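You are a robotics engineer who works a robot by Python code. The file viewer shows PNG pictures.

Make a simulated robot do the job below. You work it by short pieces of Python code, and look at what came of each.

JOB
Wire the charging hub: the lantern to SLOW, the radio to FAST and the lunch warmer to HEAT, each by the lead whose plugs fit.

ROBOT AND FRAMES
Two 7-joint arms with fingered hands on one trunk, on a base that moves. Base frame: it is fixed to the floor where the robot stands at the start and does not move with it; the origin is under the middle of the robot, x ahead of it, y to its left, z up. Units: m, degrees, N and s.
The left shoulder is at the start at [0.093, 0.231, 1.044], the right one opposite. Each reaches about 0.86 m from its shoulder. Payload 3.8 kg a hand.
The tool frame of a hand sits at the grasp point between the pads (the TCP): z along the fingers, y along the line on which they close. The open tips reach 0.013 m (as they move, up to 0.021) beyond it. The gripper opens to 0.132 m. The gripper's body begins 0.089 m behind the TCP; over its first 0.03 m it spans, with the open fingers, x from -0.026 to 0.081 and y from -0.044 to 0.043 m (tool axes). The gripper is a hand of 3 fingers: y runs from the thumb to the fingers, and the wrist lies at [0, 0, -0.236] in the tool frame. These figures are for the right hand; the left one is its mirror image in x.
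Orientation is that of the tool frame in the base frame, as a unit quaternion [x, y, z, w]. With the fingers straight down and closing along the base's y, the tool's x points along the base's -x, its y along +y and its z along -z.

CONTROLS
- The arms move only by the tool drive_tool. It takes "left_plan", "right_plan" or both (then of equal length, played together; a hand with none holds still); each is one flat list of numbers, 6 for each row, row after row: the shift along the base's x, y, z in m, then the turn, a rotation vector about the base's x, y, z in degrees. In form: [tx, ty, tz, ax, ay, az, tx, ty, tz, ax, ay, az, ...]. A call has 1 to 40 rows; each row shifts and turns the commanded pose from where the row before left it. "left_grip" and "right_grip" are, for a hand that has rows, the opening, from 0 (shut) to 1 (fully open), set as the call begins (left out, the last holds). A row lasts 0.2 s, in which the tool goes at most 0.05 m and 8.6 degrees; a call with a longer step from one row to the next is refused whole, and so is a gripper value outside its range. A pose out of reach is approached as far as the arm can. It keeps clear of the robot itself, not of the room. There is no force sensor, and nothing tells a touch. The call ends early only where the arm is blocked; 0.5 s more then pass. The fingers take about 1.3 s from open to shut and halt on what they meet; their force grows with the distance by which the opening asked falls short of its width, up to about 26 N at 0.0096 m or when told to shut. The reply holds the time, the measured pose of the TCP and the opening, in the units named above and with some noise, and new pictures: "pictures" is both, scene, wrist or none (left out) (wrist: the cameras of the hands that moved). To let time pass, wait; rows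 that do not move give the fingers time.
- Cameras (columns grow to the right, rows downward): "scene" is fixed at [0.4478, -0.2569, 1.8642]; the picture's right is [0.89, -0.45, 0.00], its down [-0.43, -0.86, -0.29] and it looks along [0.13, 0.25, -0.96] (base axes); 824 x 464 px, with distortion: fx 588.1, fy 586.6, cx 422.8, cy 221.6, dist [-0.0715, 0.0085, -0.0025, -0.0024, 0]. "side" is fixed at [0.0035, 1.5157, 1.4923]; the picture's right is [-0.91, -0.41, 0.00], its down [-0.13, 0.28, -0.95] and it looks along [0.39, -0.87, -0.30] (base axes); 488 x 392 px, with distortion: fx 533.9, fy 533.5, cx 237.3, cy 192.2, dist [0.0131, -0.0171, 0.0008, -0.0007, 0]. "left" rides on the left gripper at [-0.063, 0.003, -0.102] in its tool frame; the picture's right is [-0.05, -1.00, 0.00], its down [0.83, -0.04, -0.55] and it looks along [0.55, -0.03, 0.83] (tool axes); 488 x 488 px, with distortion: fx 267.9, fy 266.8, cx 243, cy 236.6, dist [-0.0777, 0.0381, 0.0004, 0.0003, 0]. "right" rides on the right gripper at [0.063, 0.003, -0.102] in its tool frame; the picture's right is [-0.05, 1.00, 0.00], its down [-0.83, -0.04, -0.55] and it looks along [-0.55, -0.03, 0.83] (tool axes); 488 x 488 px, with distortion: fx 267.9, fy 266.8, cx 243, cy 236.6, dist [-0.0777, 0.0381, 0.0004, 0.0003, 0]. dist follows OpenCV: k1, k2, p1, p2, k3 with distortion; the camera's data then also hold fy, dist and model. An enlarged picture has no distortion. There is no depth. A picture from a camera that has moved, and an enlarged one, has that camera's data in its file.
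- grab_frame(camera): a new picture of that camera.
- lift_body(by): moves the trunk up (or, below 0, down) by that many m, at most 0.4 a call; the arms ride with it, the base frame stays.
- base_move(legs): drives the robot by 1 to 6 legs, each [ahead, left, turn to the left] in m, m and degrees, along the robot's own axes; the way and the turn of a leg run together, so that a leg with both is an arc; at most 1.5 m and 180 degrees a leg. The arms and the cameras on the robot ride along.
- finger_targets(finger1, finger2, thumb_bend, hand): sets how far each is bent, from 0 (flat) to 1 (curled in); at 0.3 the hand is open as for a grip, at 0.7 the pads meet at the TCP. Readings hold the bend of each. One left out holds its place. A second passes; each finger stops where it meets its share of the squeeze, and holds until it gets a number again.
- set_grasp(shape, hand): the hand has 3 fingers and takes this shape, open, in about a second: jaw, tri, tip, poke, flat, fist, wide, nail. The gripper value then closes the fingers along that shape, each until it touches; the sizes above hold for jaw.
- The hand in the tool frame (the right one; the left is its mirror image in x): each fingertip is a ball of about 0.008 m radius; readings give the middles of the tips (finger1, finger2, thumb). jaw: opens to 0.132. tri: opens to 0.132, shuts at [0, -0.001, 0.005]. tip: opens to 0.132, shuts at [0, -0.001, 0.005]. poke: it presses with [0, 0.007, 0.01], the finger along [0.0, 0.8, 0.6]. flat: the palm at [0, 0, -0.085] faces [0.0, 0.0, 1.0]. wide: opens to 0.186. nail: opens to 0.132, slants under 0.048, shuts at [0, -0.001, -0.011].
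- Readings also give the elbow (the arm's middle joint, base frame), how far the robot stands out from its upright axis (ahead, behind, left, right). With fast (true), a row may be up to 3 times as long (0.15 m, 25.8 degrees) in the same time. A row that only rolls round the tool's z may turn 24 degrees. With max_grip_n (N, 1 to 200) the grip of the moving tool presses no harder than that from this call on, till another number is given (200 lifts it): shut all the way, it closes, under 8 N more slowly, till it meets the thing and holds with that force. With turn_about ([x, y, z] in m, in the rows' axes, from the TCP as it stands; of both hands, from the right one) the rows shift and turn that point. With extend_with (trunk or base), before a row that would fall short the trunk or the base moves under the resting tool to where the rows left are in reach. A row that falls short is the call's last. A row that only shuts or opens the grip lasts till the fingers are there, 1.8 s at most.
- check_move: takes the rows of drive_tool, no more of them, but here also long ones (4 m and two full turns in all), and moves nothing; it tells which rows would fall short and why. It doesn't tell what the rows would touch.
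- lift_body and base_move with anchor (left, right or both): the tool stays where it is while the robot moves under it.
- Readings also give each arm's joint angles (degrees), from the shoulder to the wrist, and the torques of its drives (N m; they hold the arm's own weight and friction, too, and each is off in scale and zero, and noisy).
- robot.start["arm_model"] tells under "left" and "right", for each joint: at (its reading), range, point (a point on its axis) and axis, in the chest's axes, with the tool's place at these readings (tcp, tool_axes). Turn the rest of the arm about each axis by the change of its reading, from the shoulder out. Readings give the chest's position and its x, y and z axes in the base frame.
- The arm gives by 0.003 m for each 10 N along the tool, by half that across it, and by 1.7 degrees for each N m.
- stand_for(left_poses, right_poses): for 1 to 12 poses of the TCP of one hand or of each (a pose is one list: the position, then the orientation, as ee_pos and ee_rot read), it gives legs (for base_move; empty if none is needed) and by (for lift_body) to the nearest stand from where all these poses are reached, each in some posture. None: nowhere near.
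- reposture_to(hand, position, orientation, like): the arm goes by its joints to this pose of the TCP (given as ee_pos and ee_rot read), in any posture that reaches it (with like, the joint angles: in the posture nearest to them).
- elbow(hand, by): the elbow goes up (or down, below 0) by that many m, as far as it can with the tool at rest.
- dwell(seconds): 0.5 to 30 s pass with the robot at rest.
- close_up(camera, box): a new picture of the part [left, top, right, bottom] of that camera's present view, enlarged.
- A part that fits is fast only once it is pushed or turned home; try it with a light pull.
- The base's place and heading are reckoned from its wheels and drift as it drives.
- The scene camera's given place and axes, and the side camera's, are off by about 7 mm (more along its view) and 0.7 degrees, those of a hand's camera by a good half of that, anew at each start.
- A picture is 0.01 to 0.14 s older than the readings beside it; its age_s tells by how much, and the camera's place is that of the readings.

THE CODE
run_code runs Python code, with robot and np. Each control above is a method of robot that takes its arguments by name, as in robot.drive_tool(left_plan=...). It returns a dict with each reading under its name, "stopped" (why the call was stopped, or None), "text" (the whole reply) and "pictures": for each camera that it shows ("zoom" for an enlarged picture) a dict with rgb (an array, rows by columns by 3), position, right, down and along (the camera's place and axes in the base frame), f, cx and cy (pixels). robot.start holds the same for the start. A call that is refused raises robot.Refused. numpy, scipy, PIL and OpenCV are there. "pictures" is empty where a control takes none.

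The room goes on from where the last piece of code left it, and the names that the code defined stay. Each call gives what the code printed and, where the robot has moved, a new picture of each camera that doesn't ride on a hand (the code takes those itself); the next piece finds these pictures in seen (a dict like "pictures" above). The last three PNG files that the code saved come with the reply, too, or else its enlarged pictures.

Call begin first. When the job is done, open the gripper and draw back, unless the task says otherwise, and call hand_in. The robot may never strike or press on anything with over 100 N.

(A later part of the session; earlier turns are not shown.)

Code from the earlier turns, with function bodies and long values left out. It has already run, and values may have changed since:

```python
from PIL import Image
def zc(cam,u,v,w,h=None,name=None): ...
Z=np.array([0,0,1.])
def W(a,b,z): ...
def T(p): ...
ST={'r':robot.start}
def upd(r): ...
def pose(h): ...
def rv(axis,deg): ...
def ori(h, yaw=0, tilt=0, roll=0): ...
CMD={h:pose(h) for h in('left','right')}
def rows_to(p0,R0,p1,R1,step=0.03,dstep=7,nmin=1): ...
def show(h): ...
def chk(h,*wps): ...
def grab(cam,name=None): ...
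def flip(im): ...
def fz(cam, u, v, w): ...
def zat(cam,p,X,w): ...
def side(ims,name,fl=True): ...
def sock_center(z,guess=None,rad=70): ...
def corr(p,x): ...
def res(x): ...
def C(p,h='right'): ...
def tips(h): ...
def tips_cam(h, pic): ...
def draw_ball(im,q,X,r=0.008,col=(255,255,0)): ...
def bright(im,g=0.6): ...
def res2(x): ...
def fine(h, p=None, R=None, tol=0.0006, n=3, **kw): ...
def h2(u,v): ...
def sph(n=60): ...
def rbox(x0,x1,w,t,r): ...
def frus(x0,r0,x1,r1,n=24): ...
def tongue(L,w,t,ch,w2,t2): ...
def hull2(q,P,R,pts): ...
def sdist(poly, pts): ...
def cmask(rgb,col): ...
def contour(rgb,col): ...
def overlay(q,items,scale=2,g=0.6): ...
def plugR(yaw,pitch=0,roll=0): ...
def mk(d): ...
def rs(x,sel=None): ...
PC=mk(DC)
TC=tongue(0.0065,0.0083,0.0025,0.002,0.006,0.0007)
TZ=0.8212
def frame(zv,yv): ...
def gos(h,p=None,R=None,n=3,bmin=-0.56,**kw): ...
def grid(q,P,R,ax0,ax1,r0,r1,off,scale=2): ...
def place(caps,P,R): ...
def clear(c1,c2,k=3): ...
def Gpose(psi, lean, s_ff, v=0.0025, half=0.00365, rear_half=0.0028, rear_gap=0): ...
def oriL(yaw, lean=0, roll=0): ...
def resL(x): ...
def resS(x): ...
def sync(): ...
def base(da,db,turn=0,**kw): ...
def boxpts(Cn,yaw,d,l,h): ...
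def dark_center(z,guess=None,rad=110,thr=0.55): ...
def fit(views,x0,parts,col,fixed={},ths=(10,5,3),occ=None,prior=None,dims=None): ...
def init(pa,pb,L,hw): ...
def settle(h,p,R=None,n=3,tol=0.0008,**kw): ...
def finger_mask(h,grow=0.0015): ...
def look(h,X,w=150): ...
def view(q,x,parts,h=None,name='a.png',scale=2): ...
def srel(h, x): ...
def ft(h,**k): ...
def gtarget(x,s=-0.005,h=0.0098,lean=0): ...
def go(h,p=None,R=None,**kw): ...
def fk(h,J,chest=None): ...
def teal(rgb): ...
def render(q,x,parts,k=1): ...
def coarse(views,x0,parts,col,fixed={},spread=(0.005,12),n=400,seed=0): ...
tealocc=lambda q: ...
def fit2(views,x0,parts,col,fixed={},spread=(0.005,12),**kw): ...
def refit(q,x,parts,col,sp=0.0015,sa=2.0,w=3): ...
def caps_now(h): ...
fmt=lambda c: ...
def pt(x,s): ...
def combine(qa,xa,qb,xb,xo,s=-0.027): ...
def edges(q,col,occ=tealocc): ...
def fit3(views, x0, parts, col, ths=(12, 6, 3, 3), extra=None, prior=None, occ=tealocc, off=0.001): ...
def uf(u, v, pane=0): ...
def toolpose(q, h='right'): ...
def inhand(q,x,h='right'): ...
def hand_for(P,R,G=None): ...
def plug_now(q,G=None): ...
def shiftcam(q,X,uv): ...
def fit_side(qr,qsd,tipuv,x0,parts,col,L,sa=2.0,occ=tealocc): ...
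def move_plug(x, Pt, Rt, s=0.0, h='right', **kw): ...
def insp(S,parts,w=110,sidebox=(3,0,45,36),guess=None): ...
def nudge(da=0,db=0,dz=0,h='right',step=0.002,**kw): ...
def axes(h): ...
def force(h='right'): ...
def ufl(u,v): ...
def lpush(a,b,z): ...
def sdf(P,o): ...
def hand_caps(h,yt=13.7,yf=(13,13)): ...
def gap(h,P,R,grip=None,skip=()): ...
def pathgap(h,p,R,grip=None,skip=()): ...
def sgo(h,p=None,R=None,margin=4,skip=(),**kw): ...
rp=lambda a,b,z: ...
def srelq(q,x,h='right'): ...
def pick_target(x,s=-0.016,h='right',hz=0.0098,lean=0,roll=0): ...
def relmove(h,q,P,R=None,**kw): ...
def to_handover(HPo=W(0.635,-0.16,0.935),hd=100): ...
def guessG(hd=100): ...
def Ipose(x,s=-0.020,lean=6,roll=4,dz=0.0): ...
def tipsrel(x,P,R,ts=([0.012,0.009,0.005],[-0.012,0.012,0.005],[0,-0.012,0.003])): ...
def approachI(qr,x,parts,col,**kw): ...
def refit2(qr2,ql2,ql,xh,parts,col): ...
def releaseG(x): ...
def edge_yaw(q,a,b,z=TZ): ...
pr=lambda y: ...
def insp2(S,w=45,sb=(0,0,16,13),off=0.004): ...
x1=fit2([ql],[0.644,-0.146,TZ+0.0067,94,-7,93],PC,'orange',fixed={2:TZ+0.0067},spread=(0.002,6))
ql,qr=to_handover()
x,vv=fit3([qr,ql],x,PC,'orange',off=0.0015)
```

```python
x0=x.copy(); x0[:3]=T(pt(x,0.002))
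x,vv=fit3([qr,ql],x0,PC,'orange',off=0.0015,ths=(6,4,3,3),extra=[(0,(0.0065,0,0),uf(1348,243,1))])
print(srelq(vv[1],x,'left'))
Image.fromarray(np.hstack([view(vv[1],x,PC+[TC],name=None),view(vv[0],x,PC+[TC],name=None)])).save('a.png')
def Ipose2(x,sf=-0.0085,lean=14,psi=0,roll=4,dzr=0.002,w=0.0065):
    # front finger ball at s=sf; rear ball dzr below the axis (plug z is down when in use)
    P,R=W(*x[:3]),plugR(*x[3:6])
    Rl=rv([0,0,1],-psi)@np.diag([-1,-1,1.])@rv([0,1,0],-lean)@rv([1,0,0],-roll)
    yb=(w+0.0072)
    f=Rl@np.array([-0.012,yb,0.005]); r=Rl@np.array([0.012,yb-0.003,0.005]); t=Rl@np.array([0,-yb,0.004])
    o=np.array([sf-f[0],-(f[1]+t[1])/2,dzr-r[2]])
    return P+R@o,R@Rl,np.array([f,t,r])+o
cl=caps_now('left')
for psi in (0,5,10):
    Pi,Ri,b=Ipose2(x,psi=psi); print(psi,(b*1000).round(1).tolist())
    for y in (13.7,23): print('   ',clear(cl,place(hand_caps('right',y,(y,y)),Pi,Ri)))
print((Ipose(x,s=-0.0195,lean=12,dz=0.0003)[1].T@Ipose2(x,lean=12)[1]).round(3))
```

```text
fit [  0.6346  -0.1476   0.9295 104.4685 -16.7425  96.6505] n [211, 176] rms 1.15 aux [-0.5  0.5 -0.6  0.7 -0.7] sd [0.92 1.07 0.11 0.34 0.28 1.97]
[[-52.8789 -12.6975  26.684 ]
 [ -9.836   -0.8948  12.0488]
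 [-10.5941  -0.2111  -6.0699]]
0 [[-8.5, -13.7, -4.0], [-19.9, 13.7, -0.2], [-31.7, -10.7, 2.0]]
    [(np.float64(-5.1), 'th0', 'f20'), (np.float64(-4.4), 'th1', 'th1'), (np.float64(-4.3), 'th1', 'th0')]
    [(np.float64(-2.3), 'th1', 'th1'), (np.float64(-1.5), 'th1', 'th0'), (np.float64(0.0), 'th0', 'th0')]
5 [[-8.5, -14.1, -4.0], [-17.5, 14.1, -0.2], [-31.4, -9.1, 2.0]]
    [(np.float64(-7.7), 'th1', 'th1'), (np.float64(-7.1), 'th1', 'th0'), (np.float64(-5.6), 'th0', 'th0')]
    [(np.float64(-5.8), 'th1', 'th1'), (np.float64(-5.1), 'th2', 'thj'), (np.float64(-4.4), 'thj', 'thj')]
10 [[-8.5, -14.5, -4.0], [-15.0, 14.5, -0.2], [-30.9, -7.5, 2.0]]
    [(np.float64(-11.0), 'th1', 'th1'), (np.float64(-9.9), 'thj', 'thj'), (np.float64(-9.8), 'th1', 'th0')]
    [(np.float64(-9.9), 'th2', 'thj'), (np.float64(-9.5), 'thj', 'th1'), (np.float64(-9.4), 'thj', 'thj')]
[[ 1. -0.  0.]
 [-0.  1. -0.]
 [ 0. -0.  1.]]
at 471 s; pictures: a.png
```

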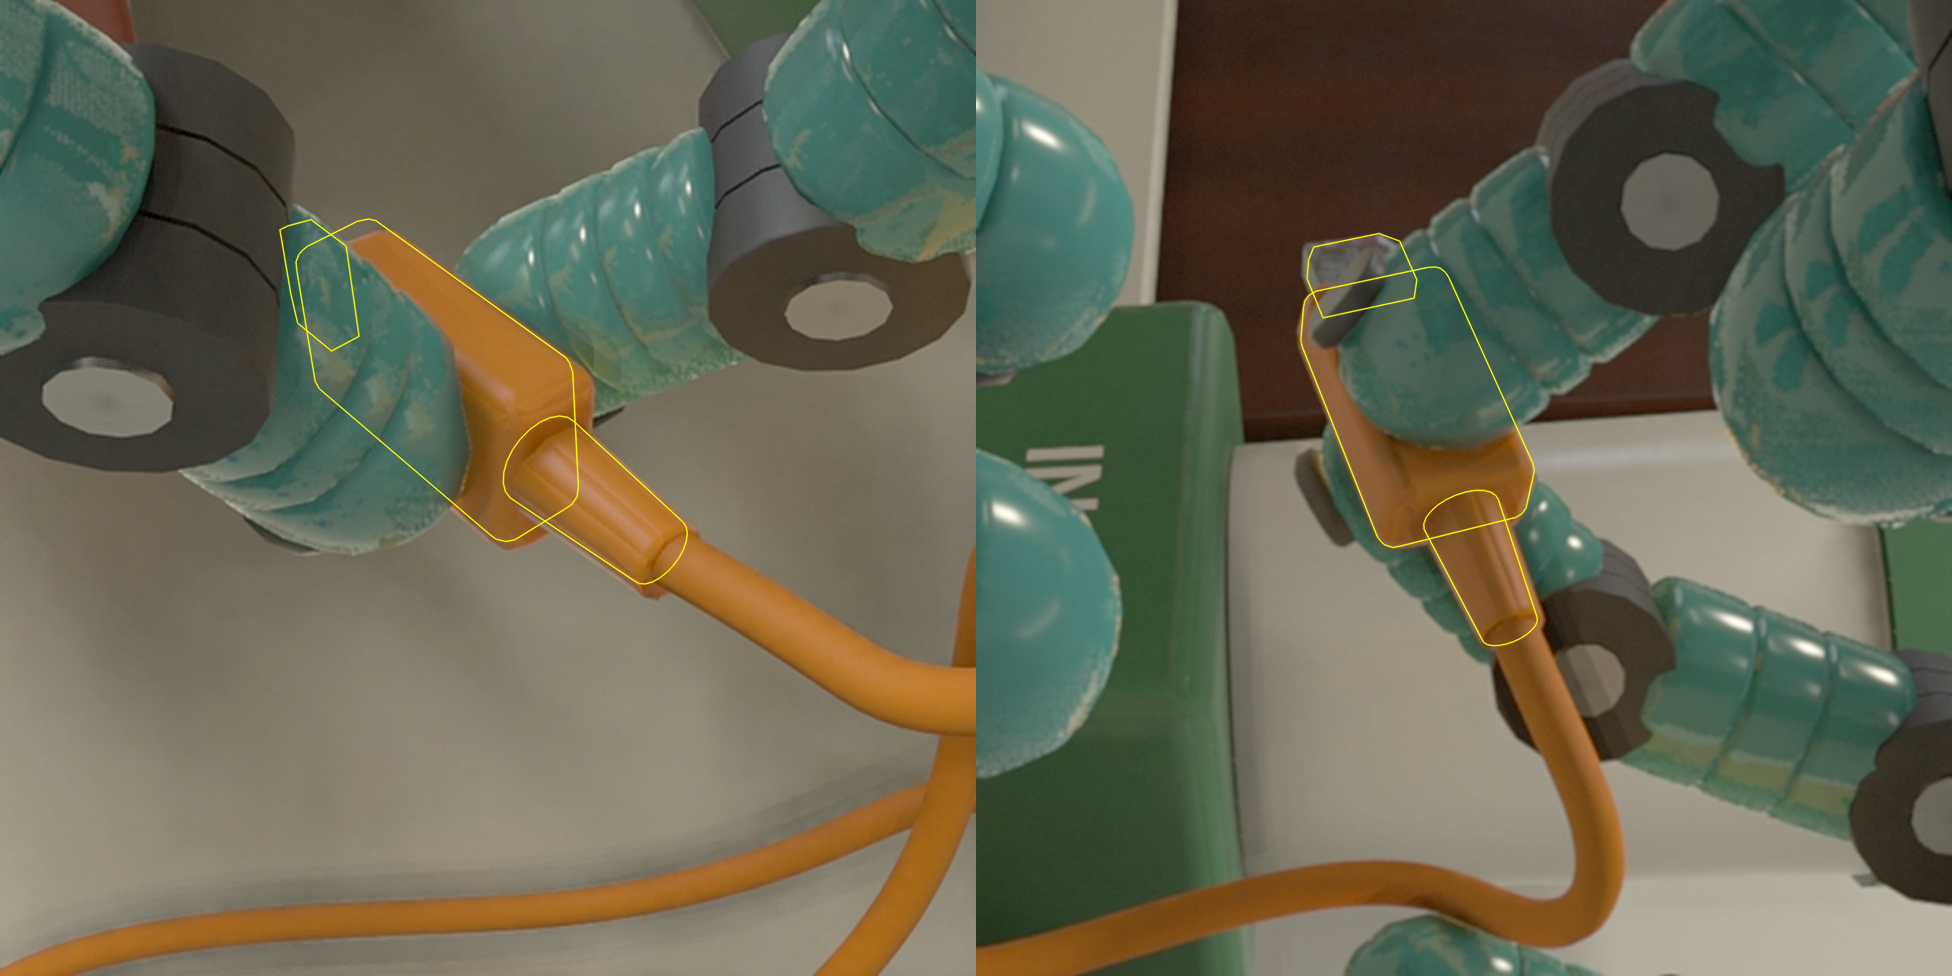

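```python
def Ppose(x,s=-0.0185,psi=-26.4,lean=6,cx=0.006):
    P,R=W(*x[:3]),plugR(*x[3:6])
    Rl=rv([0,1,0],lean)@rv([0,0,1],-psi)@np.diag([-1,-1,1.])
    return P+R@(np.array([s,0,0])-Rl@np.array([cx,-0.0003,0.0045])),R@Rl
cl=caps_now('left')
for lean in (0,6,12):
    Pi,Ri=Ppose(x,lean=lean); print(lean,T(Pi))
    for y in (12,23): print('   ',fmt(clear(cl,place(hand_caps('right',y,(y,45)),Pi,Ri))))
Pi,Ri=Ppose(x,lean=6); Rp=plugR(*x[3:6])
wps=[(Pi-Ri[:,2]*0.035-Rp[:,0]*0.008,Ri),(Pi-Ri[:,2]*0.012-Rp[:,0]*0.005,Ri),(Pi,Ri)]
for p,R in wps: print(fmt(clear(cl,place(hand_caps('right',24,(24,45)),p,R))),gap('right',p,R,0.3)[:2])
chk('right',*wps);
```

```text
0 [ 0.6335 -0.1599  0.936 ]
    [(-5.9, 'th1', 'th0'), (-5.8, 'th1', 'th1'), (-5.3, 'th0', 'th0')]
    [(-0.4, 'th1', 'th1'), (-0.0, 'th1', 'th0'), (1.5, 'th0', 'th0')]
6 [ 0.6331 -0.1604  0.9362]
    [(-4.6, 'th0', 'th0'), (-4.4, 'th1', 'th0'), (-3.6, 'th1', 'th1')]
    [(1.2, 'th1', 'th0'), (1.8, 'th1', 'th1'), (2.7, 'th0', 'th0')]
12 [ 0.6327 -0.1611  0.9364]
    [(-4.2, 'th0', 'th0'), (-2.9, 'th1', 'th0'), (-2.1, 'th0', 'f10')]
    [(2.4, 'th1', 'th0'), (3.7, 'th0', 'th0'), (4.0, 'th1', 'th1')]
[(10.0, 'th1', 'th0'), (12.3, 'th0', 'th0'), (17.3, 'thj', 'th0')] [(64.6, 'table', 'f12'), (108.2, 'radio', 'f20')]
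[(2.7, 'th1', 'th0'), (4.0, 'th0', 'th0'), (7.5, 'th0', 'f10')] [(60.5, 'table', 'f12'), (98.3, 'radio', 'f20')]
[(1.9, 'th1', 'th0'), (2.4, 'th1', 'th1'), (3.4, 'th0', 'th0')] [(57.4, 'table', 'f12'), (89.9, 'radio', 'f20')]
every row is in reach
right fingertips at the last pose, as now bent (base frame): [[0.658, 0.001, 0.911], [0.645, 0.022, 0.916], [0.661, 0.008, 0.959]]
at 475 s; pictures: scene, side
```

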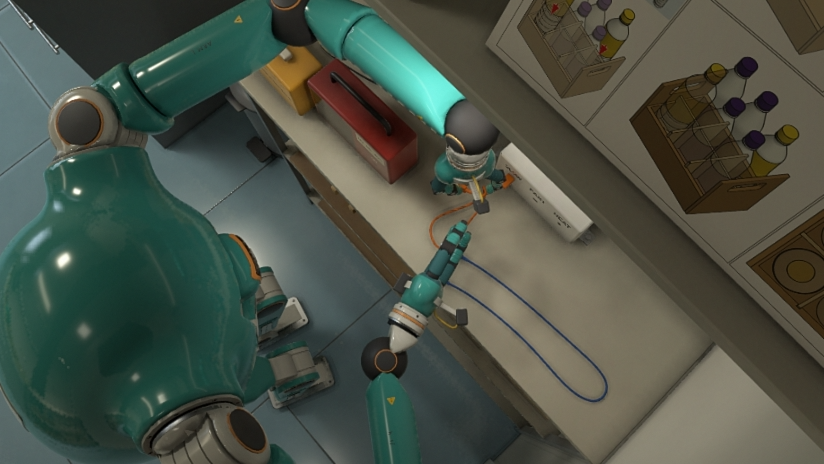

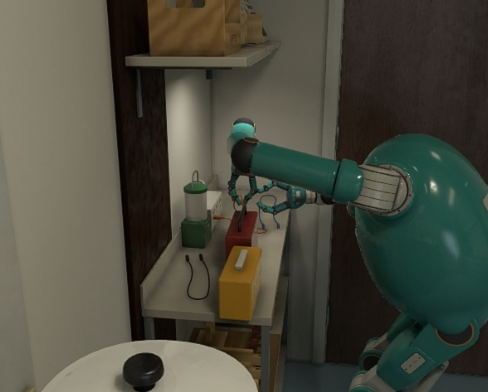

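```python
Pi,Ri=Ppose(x,s=-0.0300,psi=-37,lean=8); Rp=plugR(*x[3:6])
print(fmt(clear(cl,place(hand_caps('right',8,(8,45)),Pi,Ri))))
wps=[(Pi-Ri[:,2]*0.035-Rp[:,0]*0.004,Ri),(Pi-Ri[:,2]*0.012,Ri),(Pi,Ri)]
for p,R in wps: print(fmt(clear(cl,place(hand_caps('right',24,(24,45)),p,R))),gap('right',p,R,0.3)[:2])
c_=chk('right',*wps); assert 'every row' in c_['text']
ft('right',finger1=0.6,finger2=0.48,thumb_bend=0.6)
p,Rm=toolpose(qr); off=CMD['right'][0]-p; Ric=Ri@Rm.T@CMD['right'][1]; print(off*1000)
go('right',wps[0][0]+off,Ric,step=0.012,dstep=4,quiet=True)
go('right',wps[1][0]+off,step=0.006,quiet=True)
go('right',wps[2][0]+off,step=0.004); upd(robot.dwell(seconds=0.5))
ql2,qr2=look('left',pt(x,-0.022),170),look('right',pt(x,-0.02),150)
x2,vv=refit2(qr2,ql2,ql,x,PC,'orange'); print(srelq(qr2,x2))
Image.fromarray(np.hstack([view(ql2,x,PC+[TC],name=None),view(vv[0],x2,PC+[TC],name=None)])).save('a.png')
```

```text
[(3.1, 'th0', 'f10'), (3.2, 'th0', 'th0'), (3.7, 'f20', 'th0')]
[(21.9, 'th1', 'th0'), (23.1, 'th0', 'f10'), (23.6, 'th0', 'th0')] [(69.4, 'table', 'f12'), (112.5, 'radio', 'f20')]
[(7.4, 'th0', 'f10'), (13.4, 'th1', 'th0'), (14.4, 'th0', 'th0')] [(64.8, 'table', 'f12'), (100.9, 'radio', 'f20')]
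[(6.2, 'th0', 'f10'), (7.9, 'f21', 'th0'), (9.4, 'f20', 'th0')] [(63.0, 'table', 'f12'), (96.8, 'radio', 'f20')]
every row is in reach
right fingertips at the last pose, as now bent (base frame): [[0.661, -0.004, 0.915], [0.649, 0.015, 0.923], [0.669, -0.005, 0.963]]
right tips [[0.0122, 0.024, 0.0051], [-0.013, 0.0434, 0.0052], [0.0, -0.0253, 0.0038]] bend [0.6, 0.49, 0.6] 0.0364
[ 0.8963 -0.3239 -1.4444]
right T [ 0.6369 -0.1744  0.9398] err mm [ 0.1 -2.3  0.6] rot err [-0.1 -0.2 -0.5] open 0.0365 J [55.8, 54.5, -45.2, 132.8, -4.9, -47.1, -94.8] elbow [ 0.256 -0.502  0.922] stopped None
fit [  0.6374  -0.1496   0.9297 104.5532 -17.1469  96.6956] n [231, 57] rms 1.40 aux [-0.7 -0.4 -0.3 -0.2  0.1] sd [0.79 0.93 0.13 0.65 0.32 0.69]
[[-19.3455 -23.994   -2.7937]
 [ 11.7071 -25.6527  -6.8292]
 [-39.5412  22.608   -1.6094]]
at 484 s; pictures: scene, side, a.png
```

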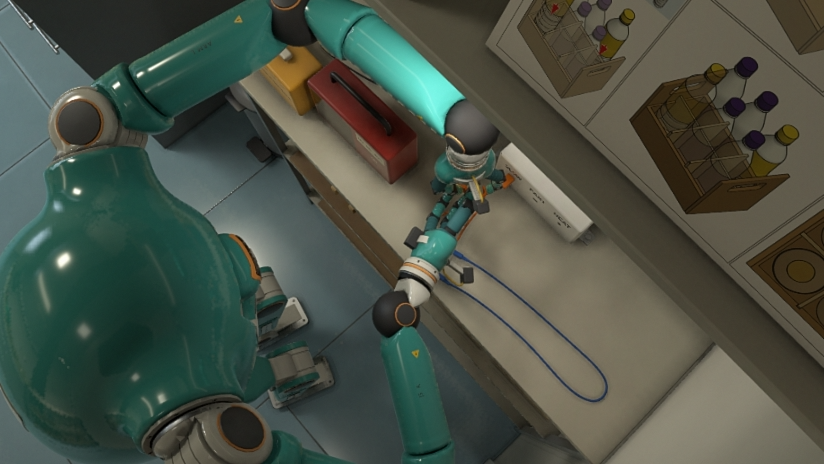

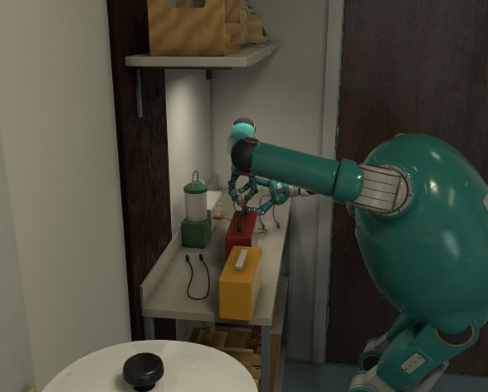

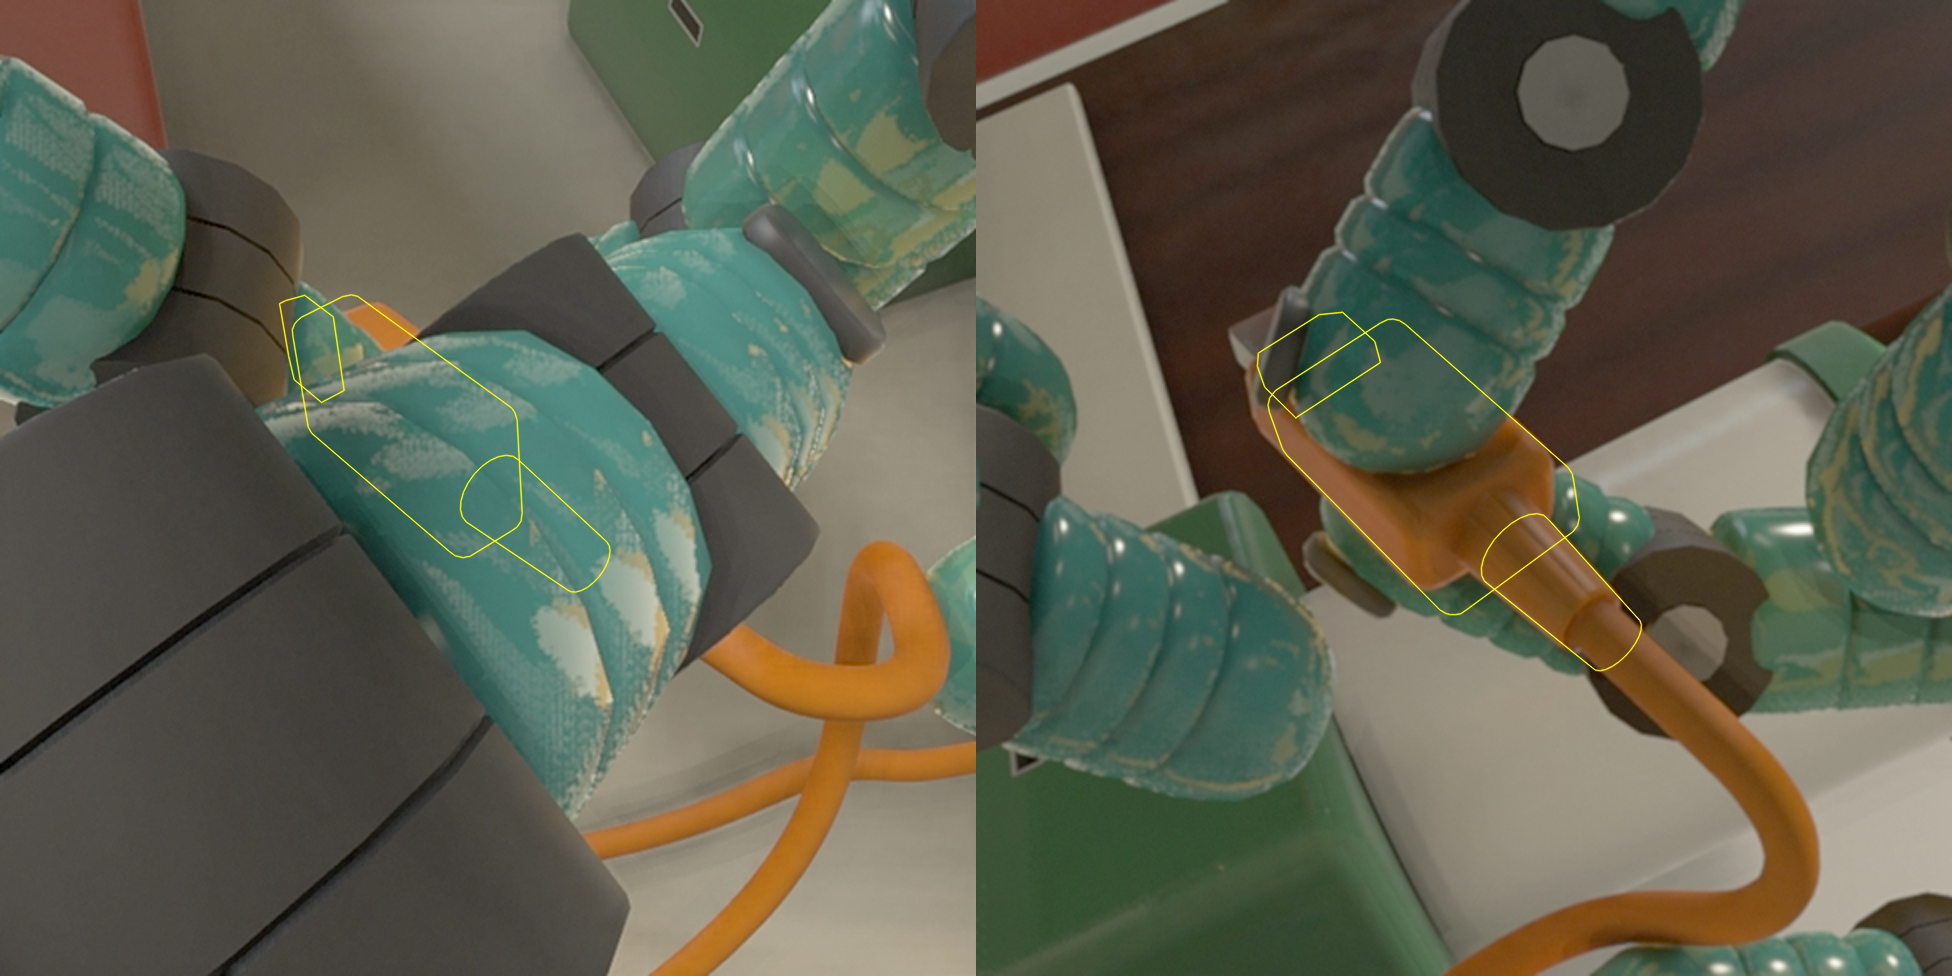

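```python
th_=np.linspace(0,2*np.pi,16,endpoint=False)
STUB=np.array([[s,0.0019*np.cos(t),0.0019*np.sin(t)] for s in (-0.033,-0.046) for t in th_])
PC2=PC+[STUB]
def refit(views,xh,parts,col,sd=0.7,off=0.0012,ths=(14,8,4,3),extra=None):
    x0_=np.array(xh,float); pr=lambda y:(y[3:6]-x0_[3:6])/sd
    return fit3(views,x0_,parts,col,prior=pr,off=off,ths=ths,extra=extra)
x3=x2.copy(); x3[:3]=T(pt(x2,0.0025))
x3,vv=refit([qr2,ql],x3,PC2,'orange',ths=(8,4,3)); print(srelq(qr2,x3))
Image.fromarray(np.hstack([view(vv[1],x3,PC+[TC],name=None),view(vv[0],x3,PC+[TC],name=None)])).save('a.png')
```

```text
fit [  0.6348  -0.1485   0.9289 105.8954 -17.0322  96.8601] n [446, 220] rms 1.49 aux [-1.2 -0.5  0.3 -1.2  0.5] sd [0.54 0.64 0.08 0.22 0.18 0.66]
[[-21.2039 -23.4134  -1.0982]
 [  9.9326 -25.037   -4.4415]
 [-41.4538  23.1712  -0.1813]]
at 484 s; pictures: a.png
```

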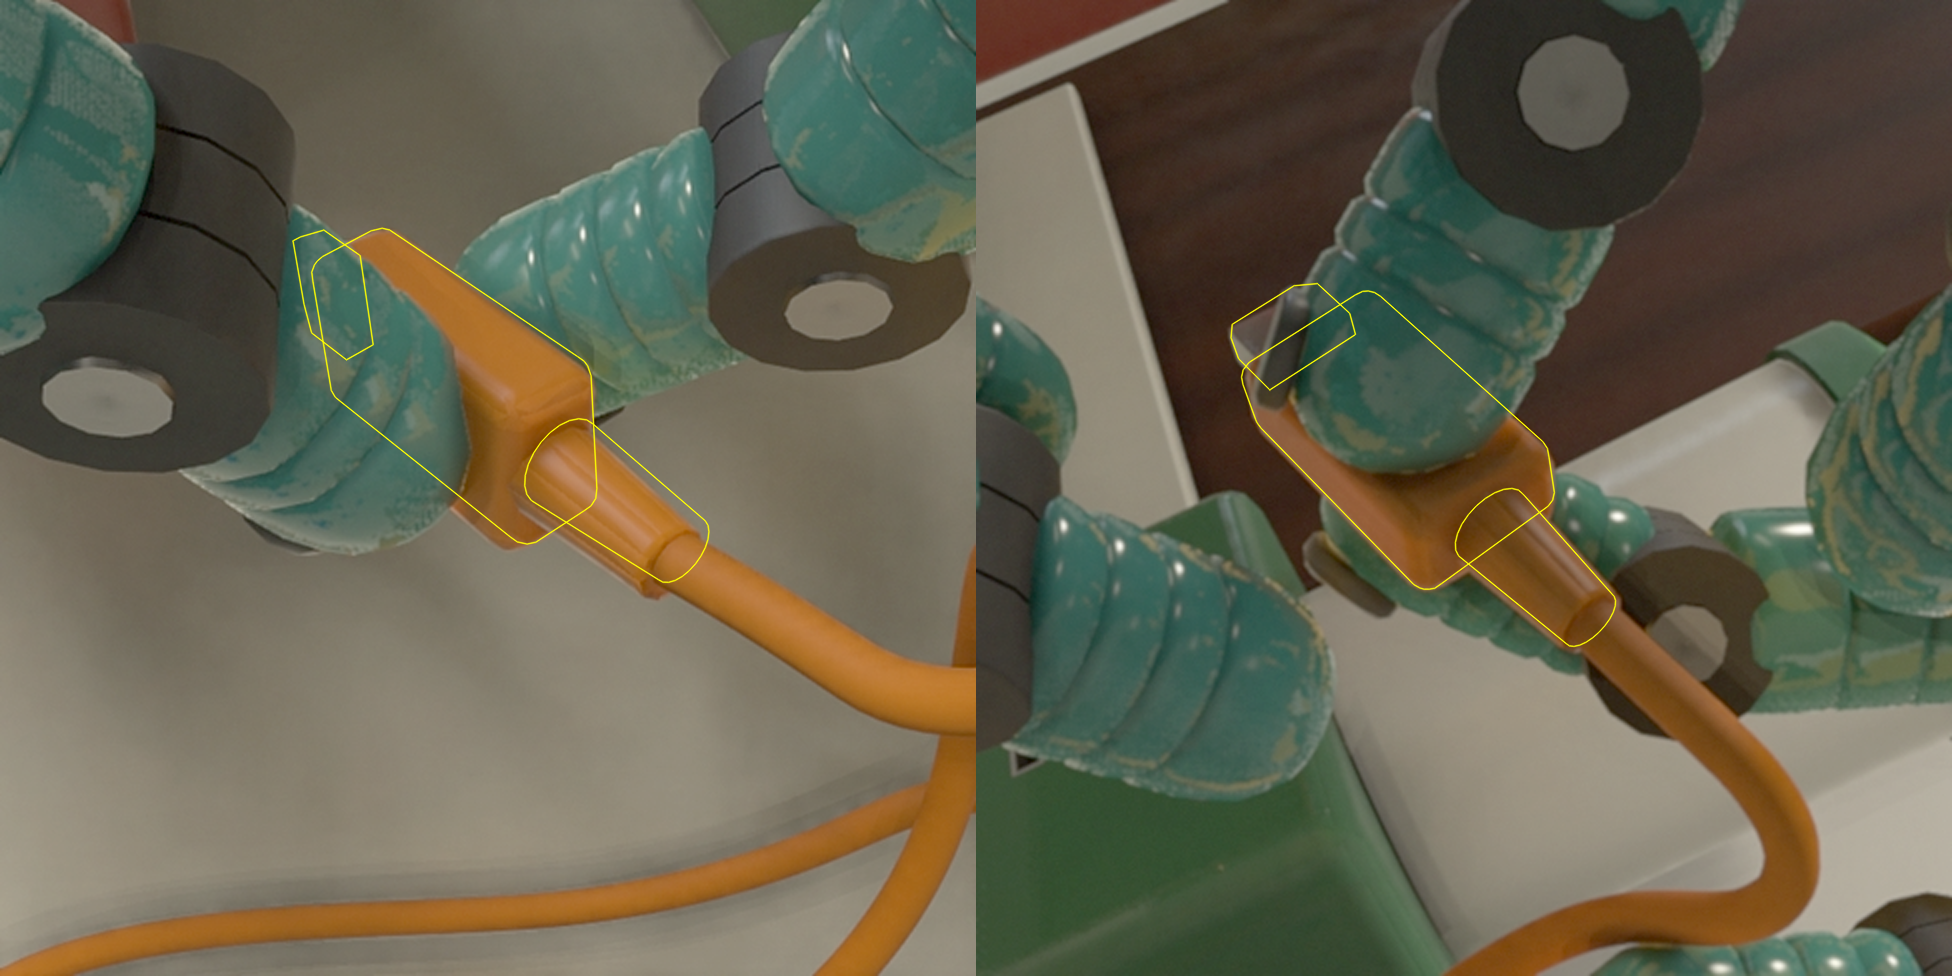

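```python
x=x3; Rp=plugR(*x[3:6])
go('right',CMD['right'][0]+Rp@np.array([0.0005,0,0.0006]),quiet=True,max_grip_n=12)
ft('right',finger1=0.735,thumb_bend=0.73); upd(robot.dwell(seconds=0.5))
qr3=look('right',pt(x,-0.02),150); print(srelq(qr3,x))
view(qr3,x,PC+[TC])
```

```text
right tips [[0.0125, 0.0086, 0.004], [-0.0117, 0.0443, 0.0051], [-0.0005, -0.0058, 0.0035]] bend [0.7, 0.48, 0.72] 0.0035
[[-31.267  -11.029   -1.5469]
 [  9.5223 -24.7034  -4.8001]
 [-28.6659   6.6567  -2.8202]]
at 486 s; pictures: scene, side, a.png
```

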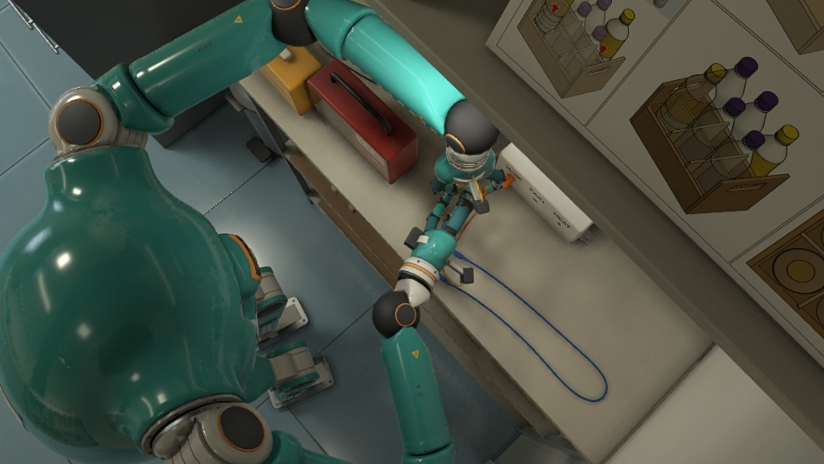

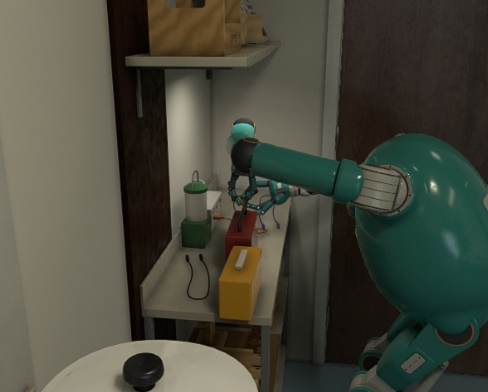

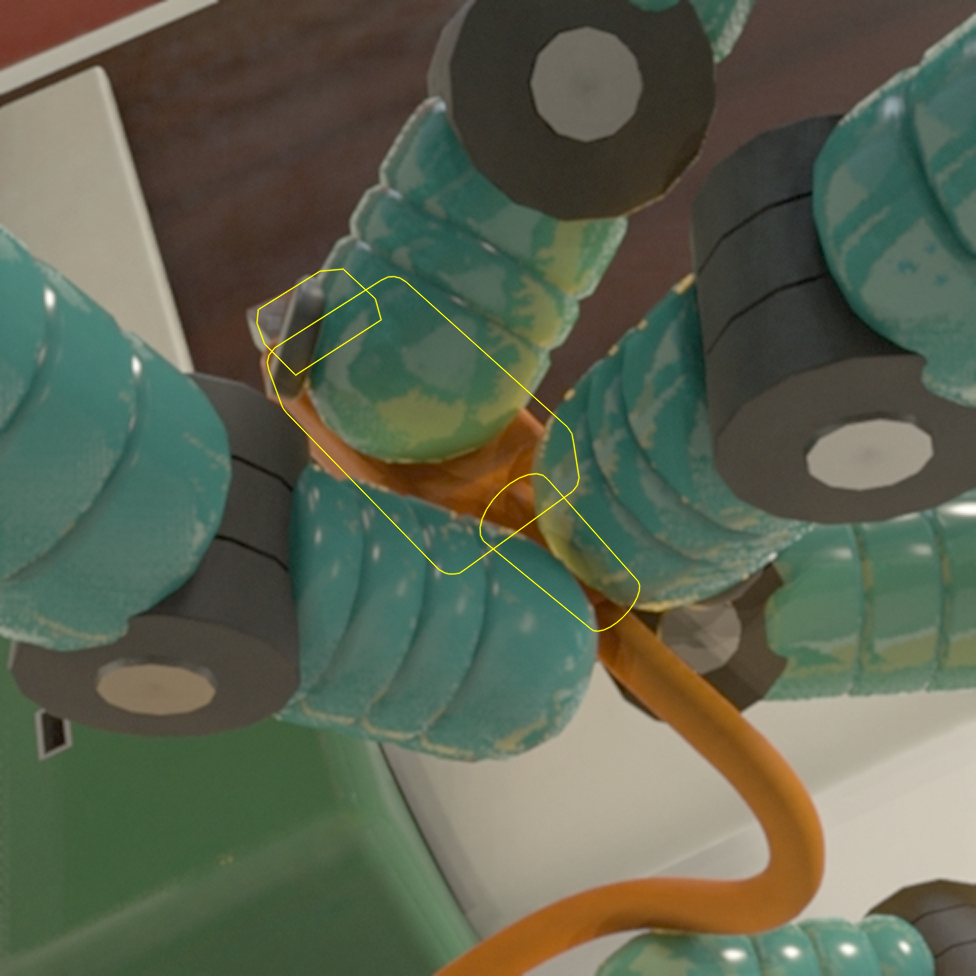

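```python
ft('left',finger2=0.62,thumb_bend=0.60); upd(robot.dwell(seconds=0.5)); print(ST['r']['right_fingertips'])
qa=look('right',pt(x,-0.015),150)
cg=caps_now('left'); ci=caps_now('right'); dirn=(Z*0.6+plugR(x[3])[:,0]*0.8)
print([fmt(clear([(n,a+dirn*d,b+dirn*d,r_) for n,a,b,r_ in cg],ci,1)) for d in (0,0.005,0.01,0.02,0.03)])
go('left',CMD['left'][0]+dirn*0.045,step=0.01,quiet=True); upd(robot.dwell(seconds=0.5))
ql4,qr4=look('left',pt(x,-0.010),130),look('right',pt(x,-0.010),130)
x4=coarse([ql4,qr4],x,PC,'orange',spread=(0.002,6)); x4,vv=fit3([qr4,ql4],x4,PC2,'orange',off=0.0015); print(srelq(qr4,x4))
Image.fromarray(np.hstack([view(vv[1],x4,PC+[TC],name=None),view(vv[0],x4,PC+[TC],name=None)])).save('a.png')
```

```text
left tips [[-0.0124, 0.0491, 0.0046], [0.0124, 0.0215, 0.0048], [0.0, -0.024, 0.0037]] bend [0.45, 0.62, 0.6] 0.0591
[[0.0125, 0.0086, 0.004], [-0.0117, 0.0443, 0.0051], [-0.0009, -0.0042, 0.0017]]
[[(6.4, 'f20', 'th0')], [(6.9, 'f20', 'th0')], [(8.3, 'f20', 'th0')], [(8.2, 'f10', 'th0')], [(6.3, 'f10', 'th0')]]
fit [  0.6383  -0.1484   0.9251 107.6211 -11.5692  73.8325] n [103, 255] rms 1.11 aux [ 0.2 -0.2  0.  -0.1  0. ] sd [0.89 1.33 0.15 0.28 0.33 1.06]
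[[-30.162   -0.6963  -7.429 ]
 [  9.3349 -16.5611 -16.9056]
 [-25.9499  15.2938  -4.4855]]
at 489 s; pictures: scene, side, a.png
```

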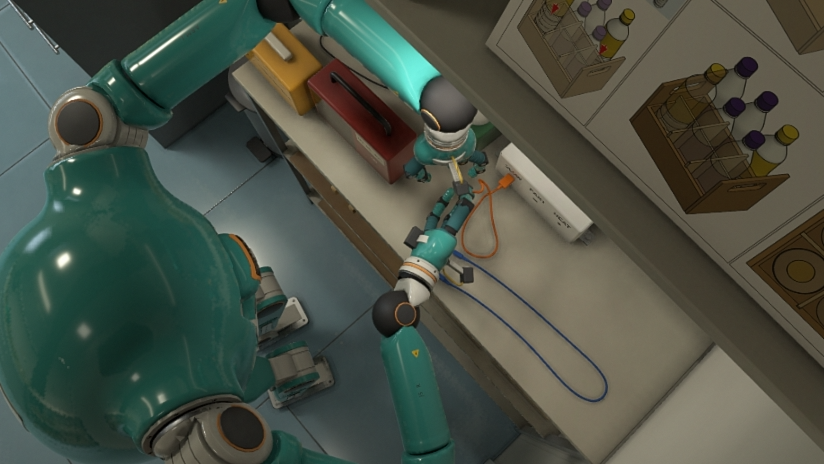

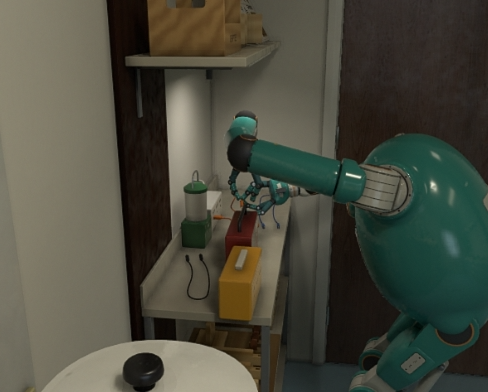

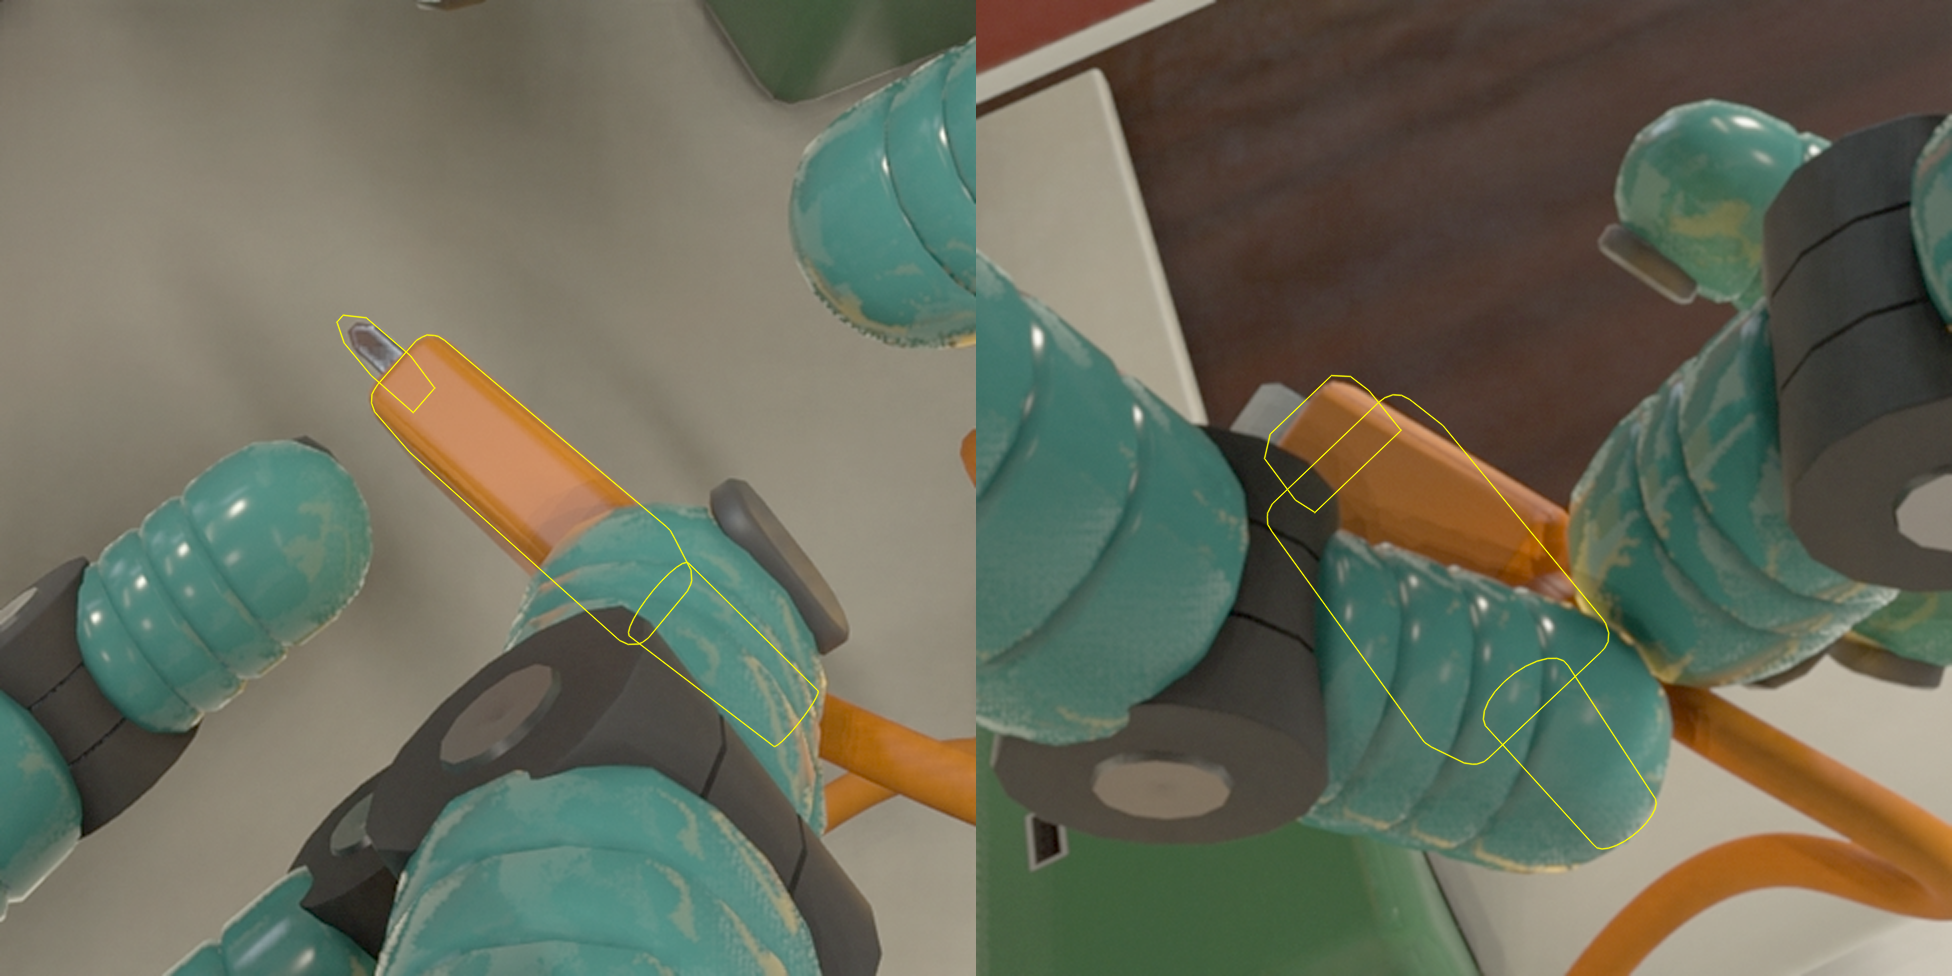

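```python
t_=np.array(ST['r']['right_fingertips']); p_,R_=toolpose(qr4); pc=p_+R_@((t_[0]+t_[2])/2)
def prp(xx):
    d=plugR(*xx[3:6]).T@(pc-W(*xx[:3]))*1000; return np.array([(d[0]+30)/2,d[1]/0.7,d[2]/0.7])
best=None
for pit,rol in [(-30,80),(-38,70),(-25,95),(-35,100)]:
    R0_=plugR(106,pit,rol); x0=np.r_[T(pc+R0_[:,0]*0.03),106,pit,rol]
    x4,vv=fit3([qr4,ql4],x0,PC2,'orange',off=0.0015,prior=prp,ths=(1e-3,8,4,3),extra=[(0,(0.0065,0,0),uf(1248,405,1)),(1,(0.0065,0,0),uf(352,325,0))])
print(srelq(qr4,x4))
Image.fromarray(np.hstack([view(vv[1],x4,PC+[TC],name=None),view(vv[0],x4,PC+[TC],name=None)])).save('a.png')
```

```text
fit [    0.6357    -0.147      0.9231    95.6257   -23.0241 -1111.6727] n [190, 71] rms 1.37 aux [-2.1 -0.3 -0.3 -1.7  1.7] sd [0.39 0.51 0.15 0.46 0.27 1.45]
fit [   0.6357   -0.1475    0.9229   97.3888  -23.9505 1212.1047] n [283, 29] rms 1.22 aux [-2.3 -1.  -1.  -0.6  0.7] sd [0.37 0.48 0.15 0.36 0.25 2.4 ]
fit [   0.636    -0.1468    0.9228   95.2588  -23.1712 1210.204 ] n [279, 47] rms 1.25 aux [-1.9 -0.3 -0.1 -0.5  1.6] sd [0.39 0.51 0.16 0.46 0.27 2.51]
fit [    0.6359    -0.1475     0.9229    95.6434   -23.4872 -1081.672 ] n [276, 61] rms 1.34 aux [-1.6 -1.1  0.1 -0.8  1.1] sd [0.39 0.5  0.16 0.43 0.26 2.19]
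[[-31.6044  -1.5974  -7.7536]
 [  9.1401  10.5587 -17.4292]
 [-31.2805   1.0394   8.8305]]
at 489 s; pictures: a.png
```

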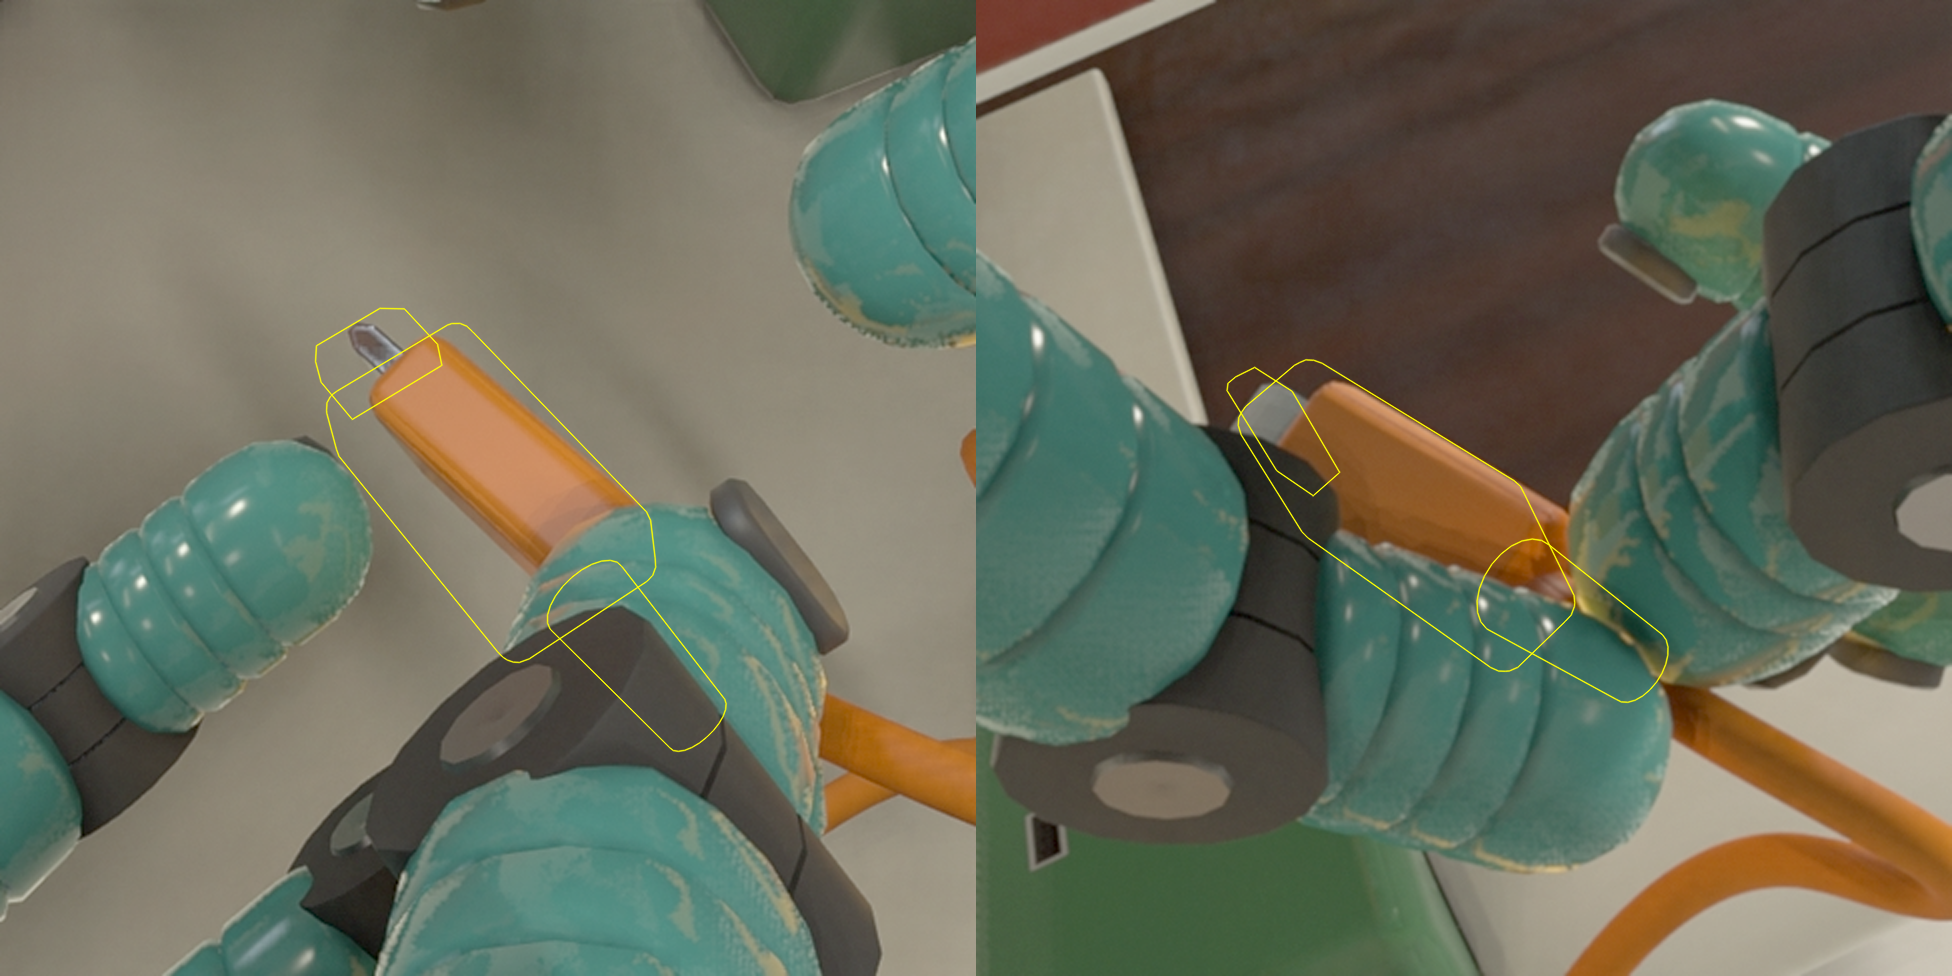

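```python
prp2=lambda xx: np.r_[prp(xx),(xx[5]-85)/6]
R0_=plugR(102,-26,85); x0=np.r_[T(pc+R0_[:,0]*0.03),102,-26,85]
x4,vv=fit3([qr4,ql4],x0,PC2,'orange',off=0.0015,prior=prp2,ths=(1e-3,8,4,3),extra=[(0,(0.0065,0,0),uf(1248,405,1)),(1,(0.0065,0.002,0),uf(355,326,0)),(1,(0,0.0055,0),uf(405,362,0))])
print(srelq(qr4,x4))
Image.fromarray(np.hstack([view(vv[1],x4,PC+[TC],name=None),view(vv[0],x4,PC+[TC],name=None)])).save('a.png')
```

```text
fit [  0.6365  -0.1474   0.9222  96.6828 -24.2811  82.8149] n [327, 114] rms 1.40 aux [-2.3  1.  -1.   3.1  0.1] sd [0.37 0.51 0.1  0.36 0.19 2.13]
[[-31.7941  -7.5578  -0.3609]
 [  9.2766 -15.45   -12.7062]
 [-31.6483   9.2128  -1.2648]]
at 489 s; pictures: a.png
```

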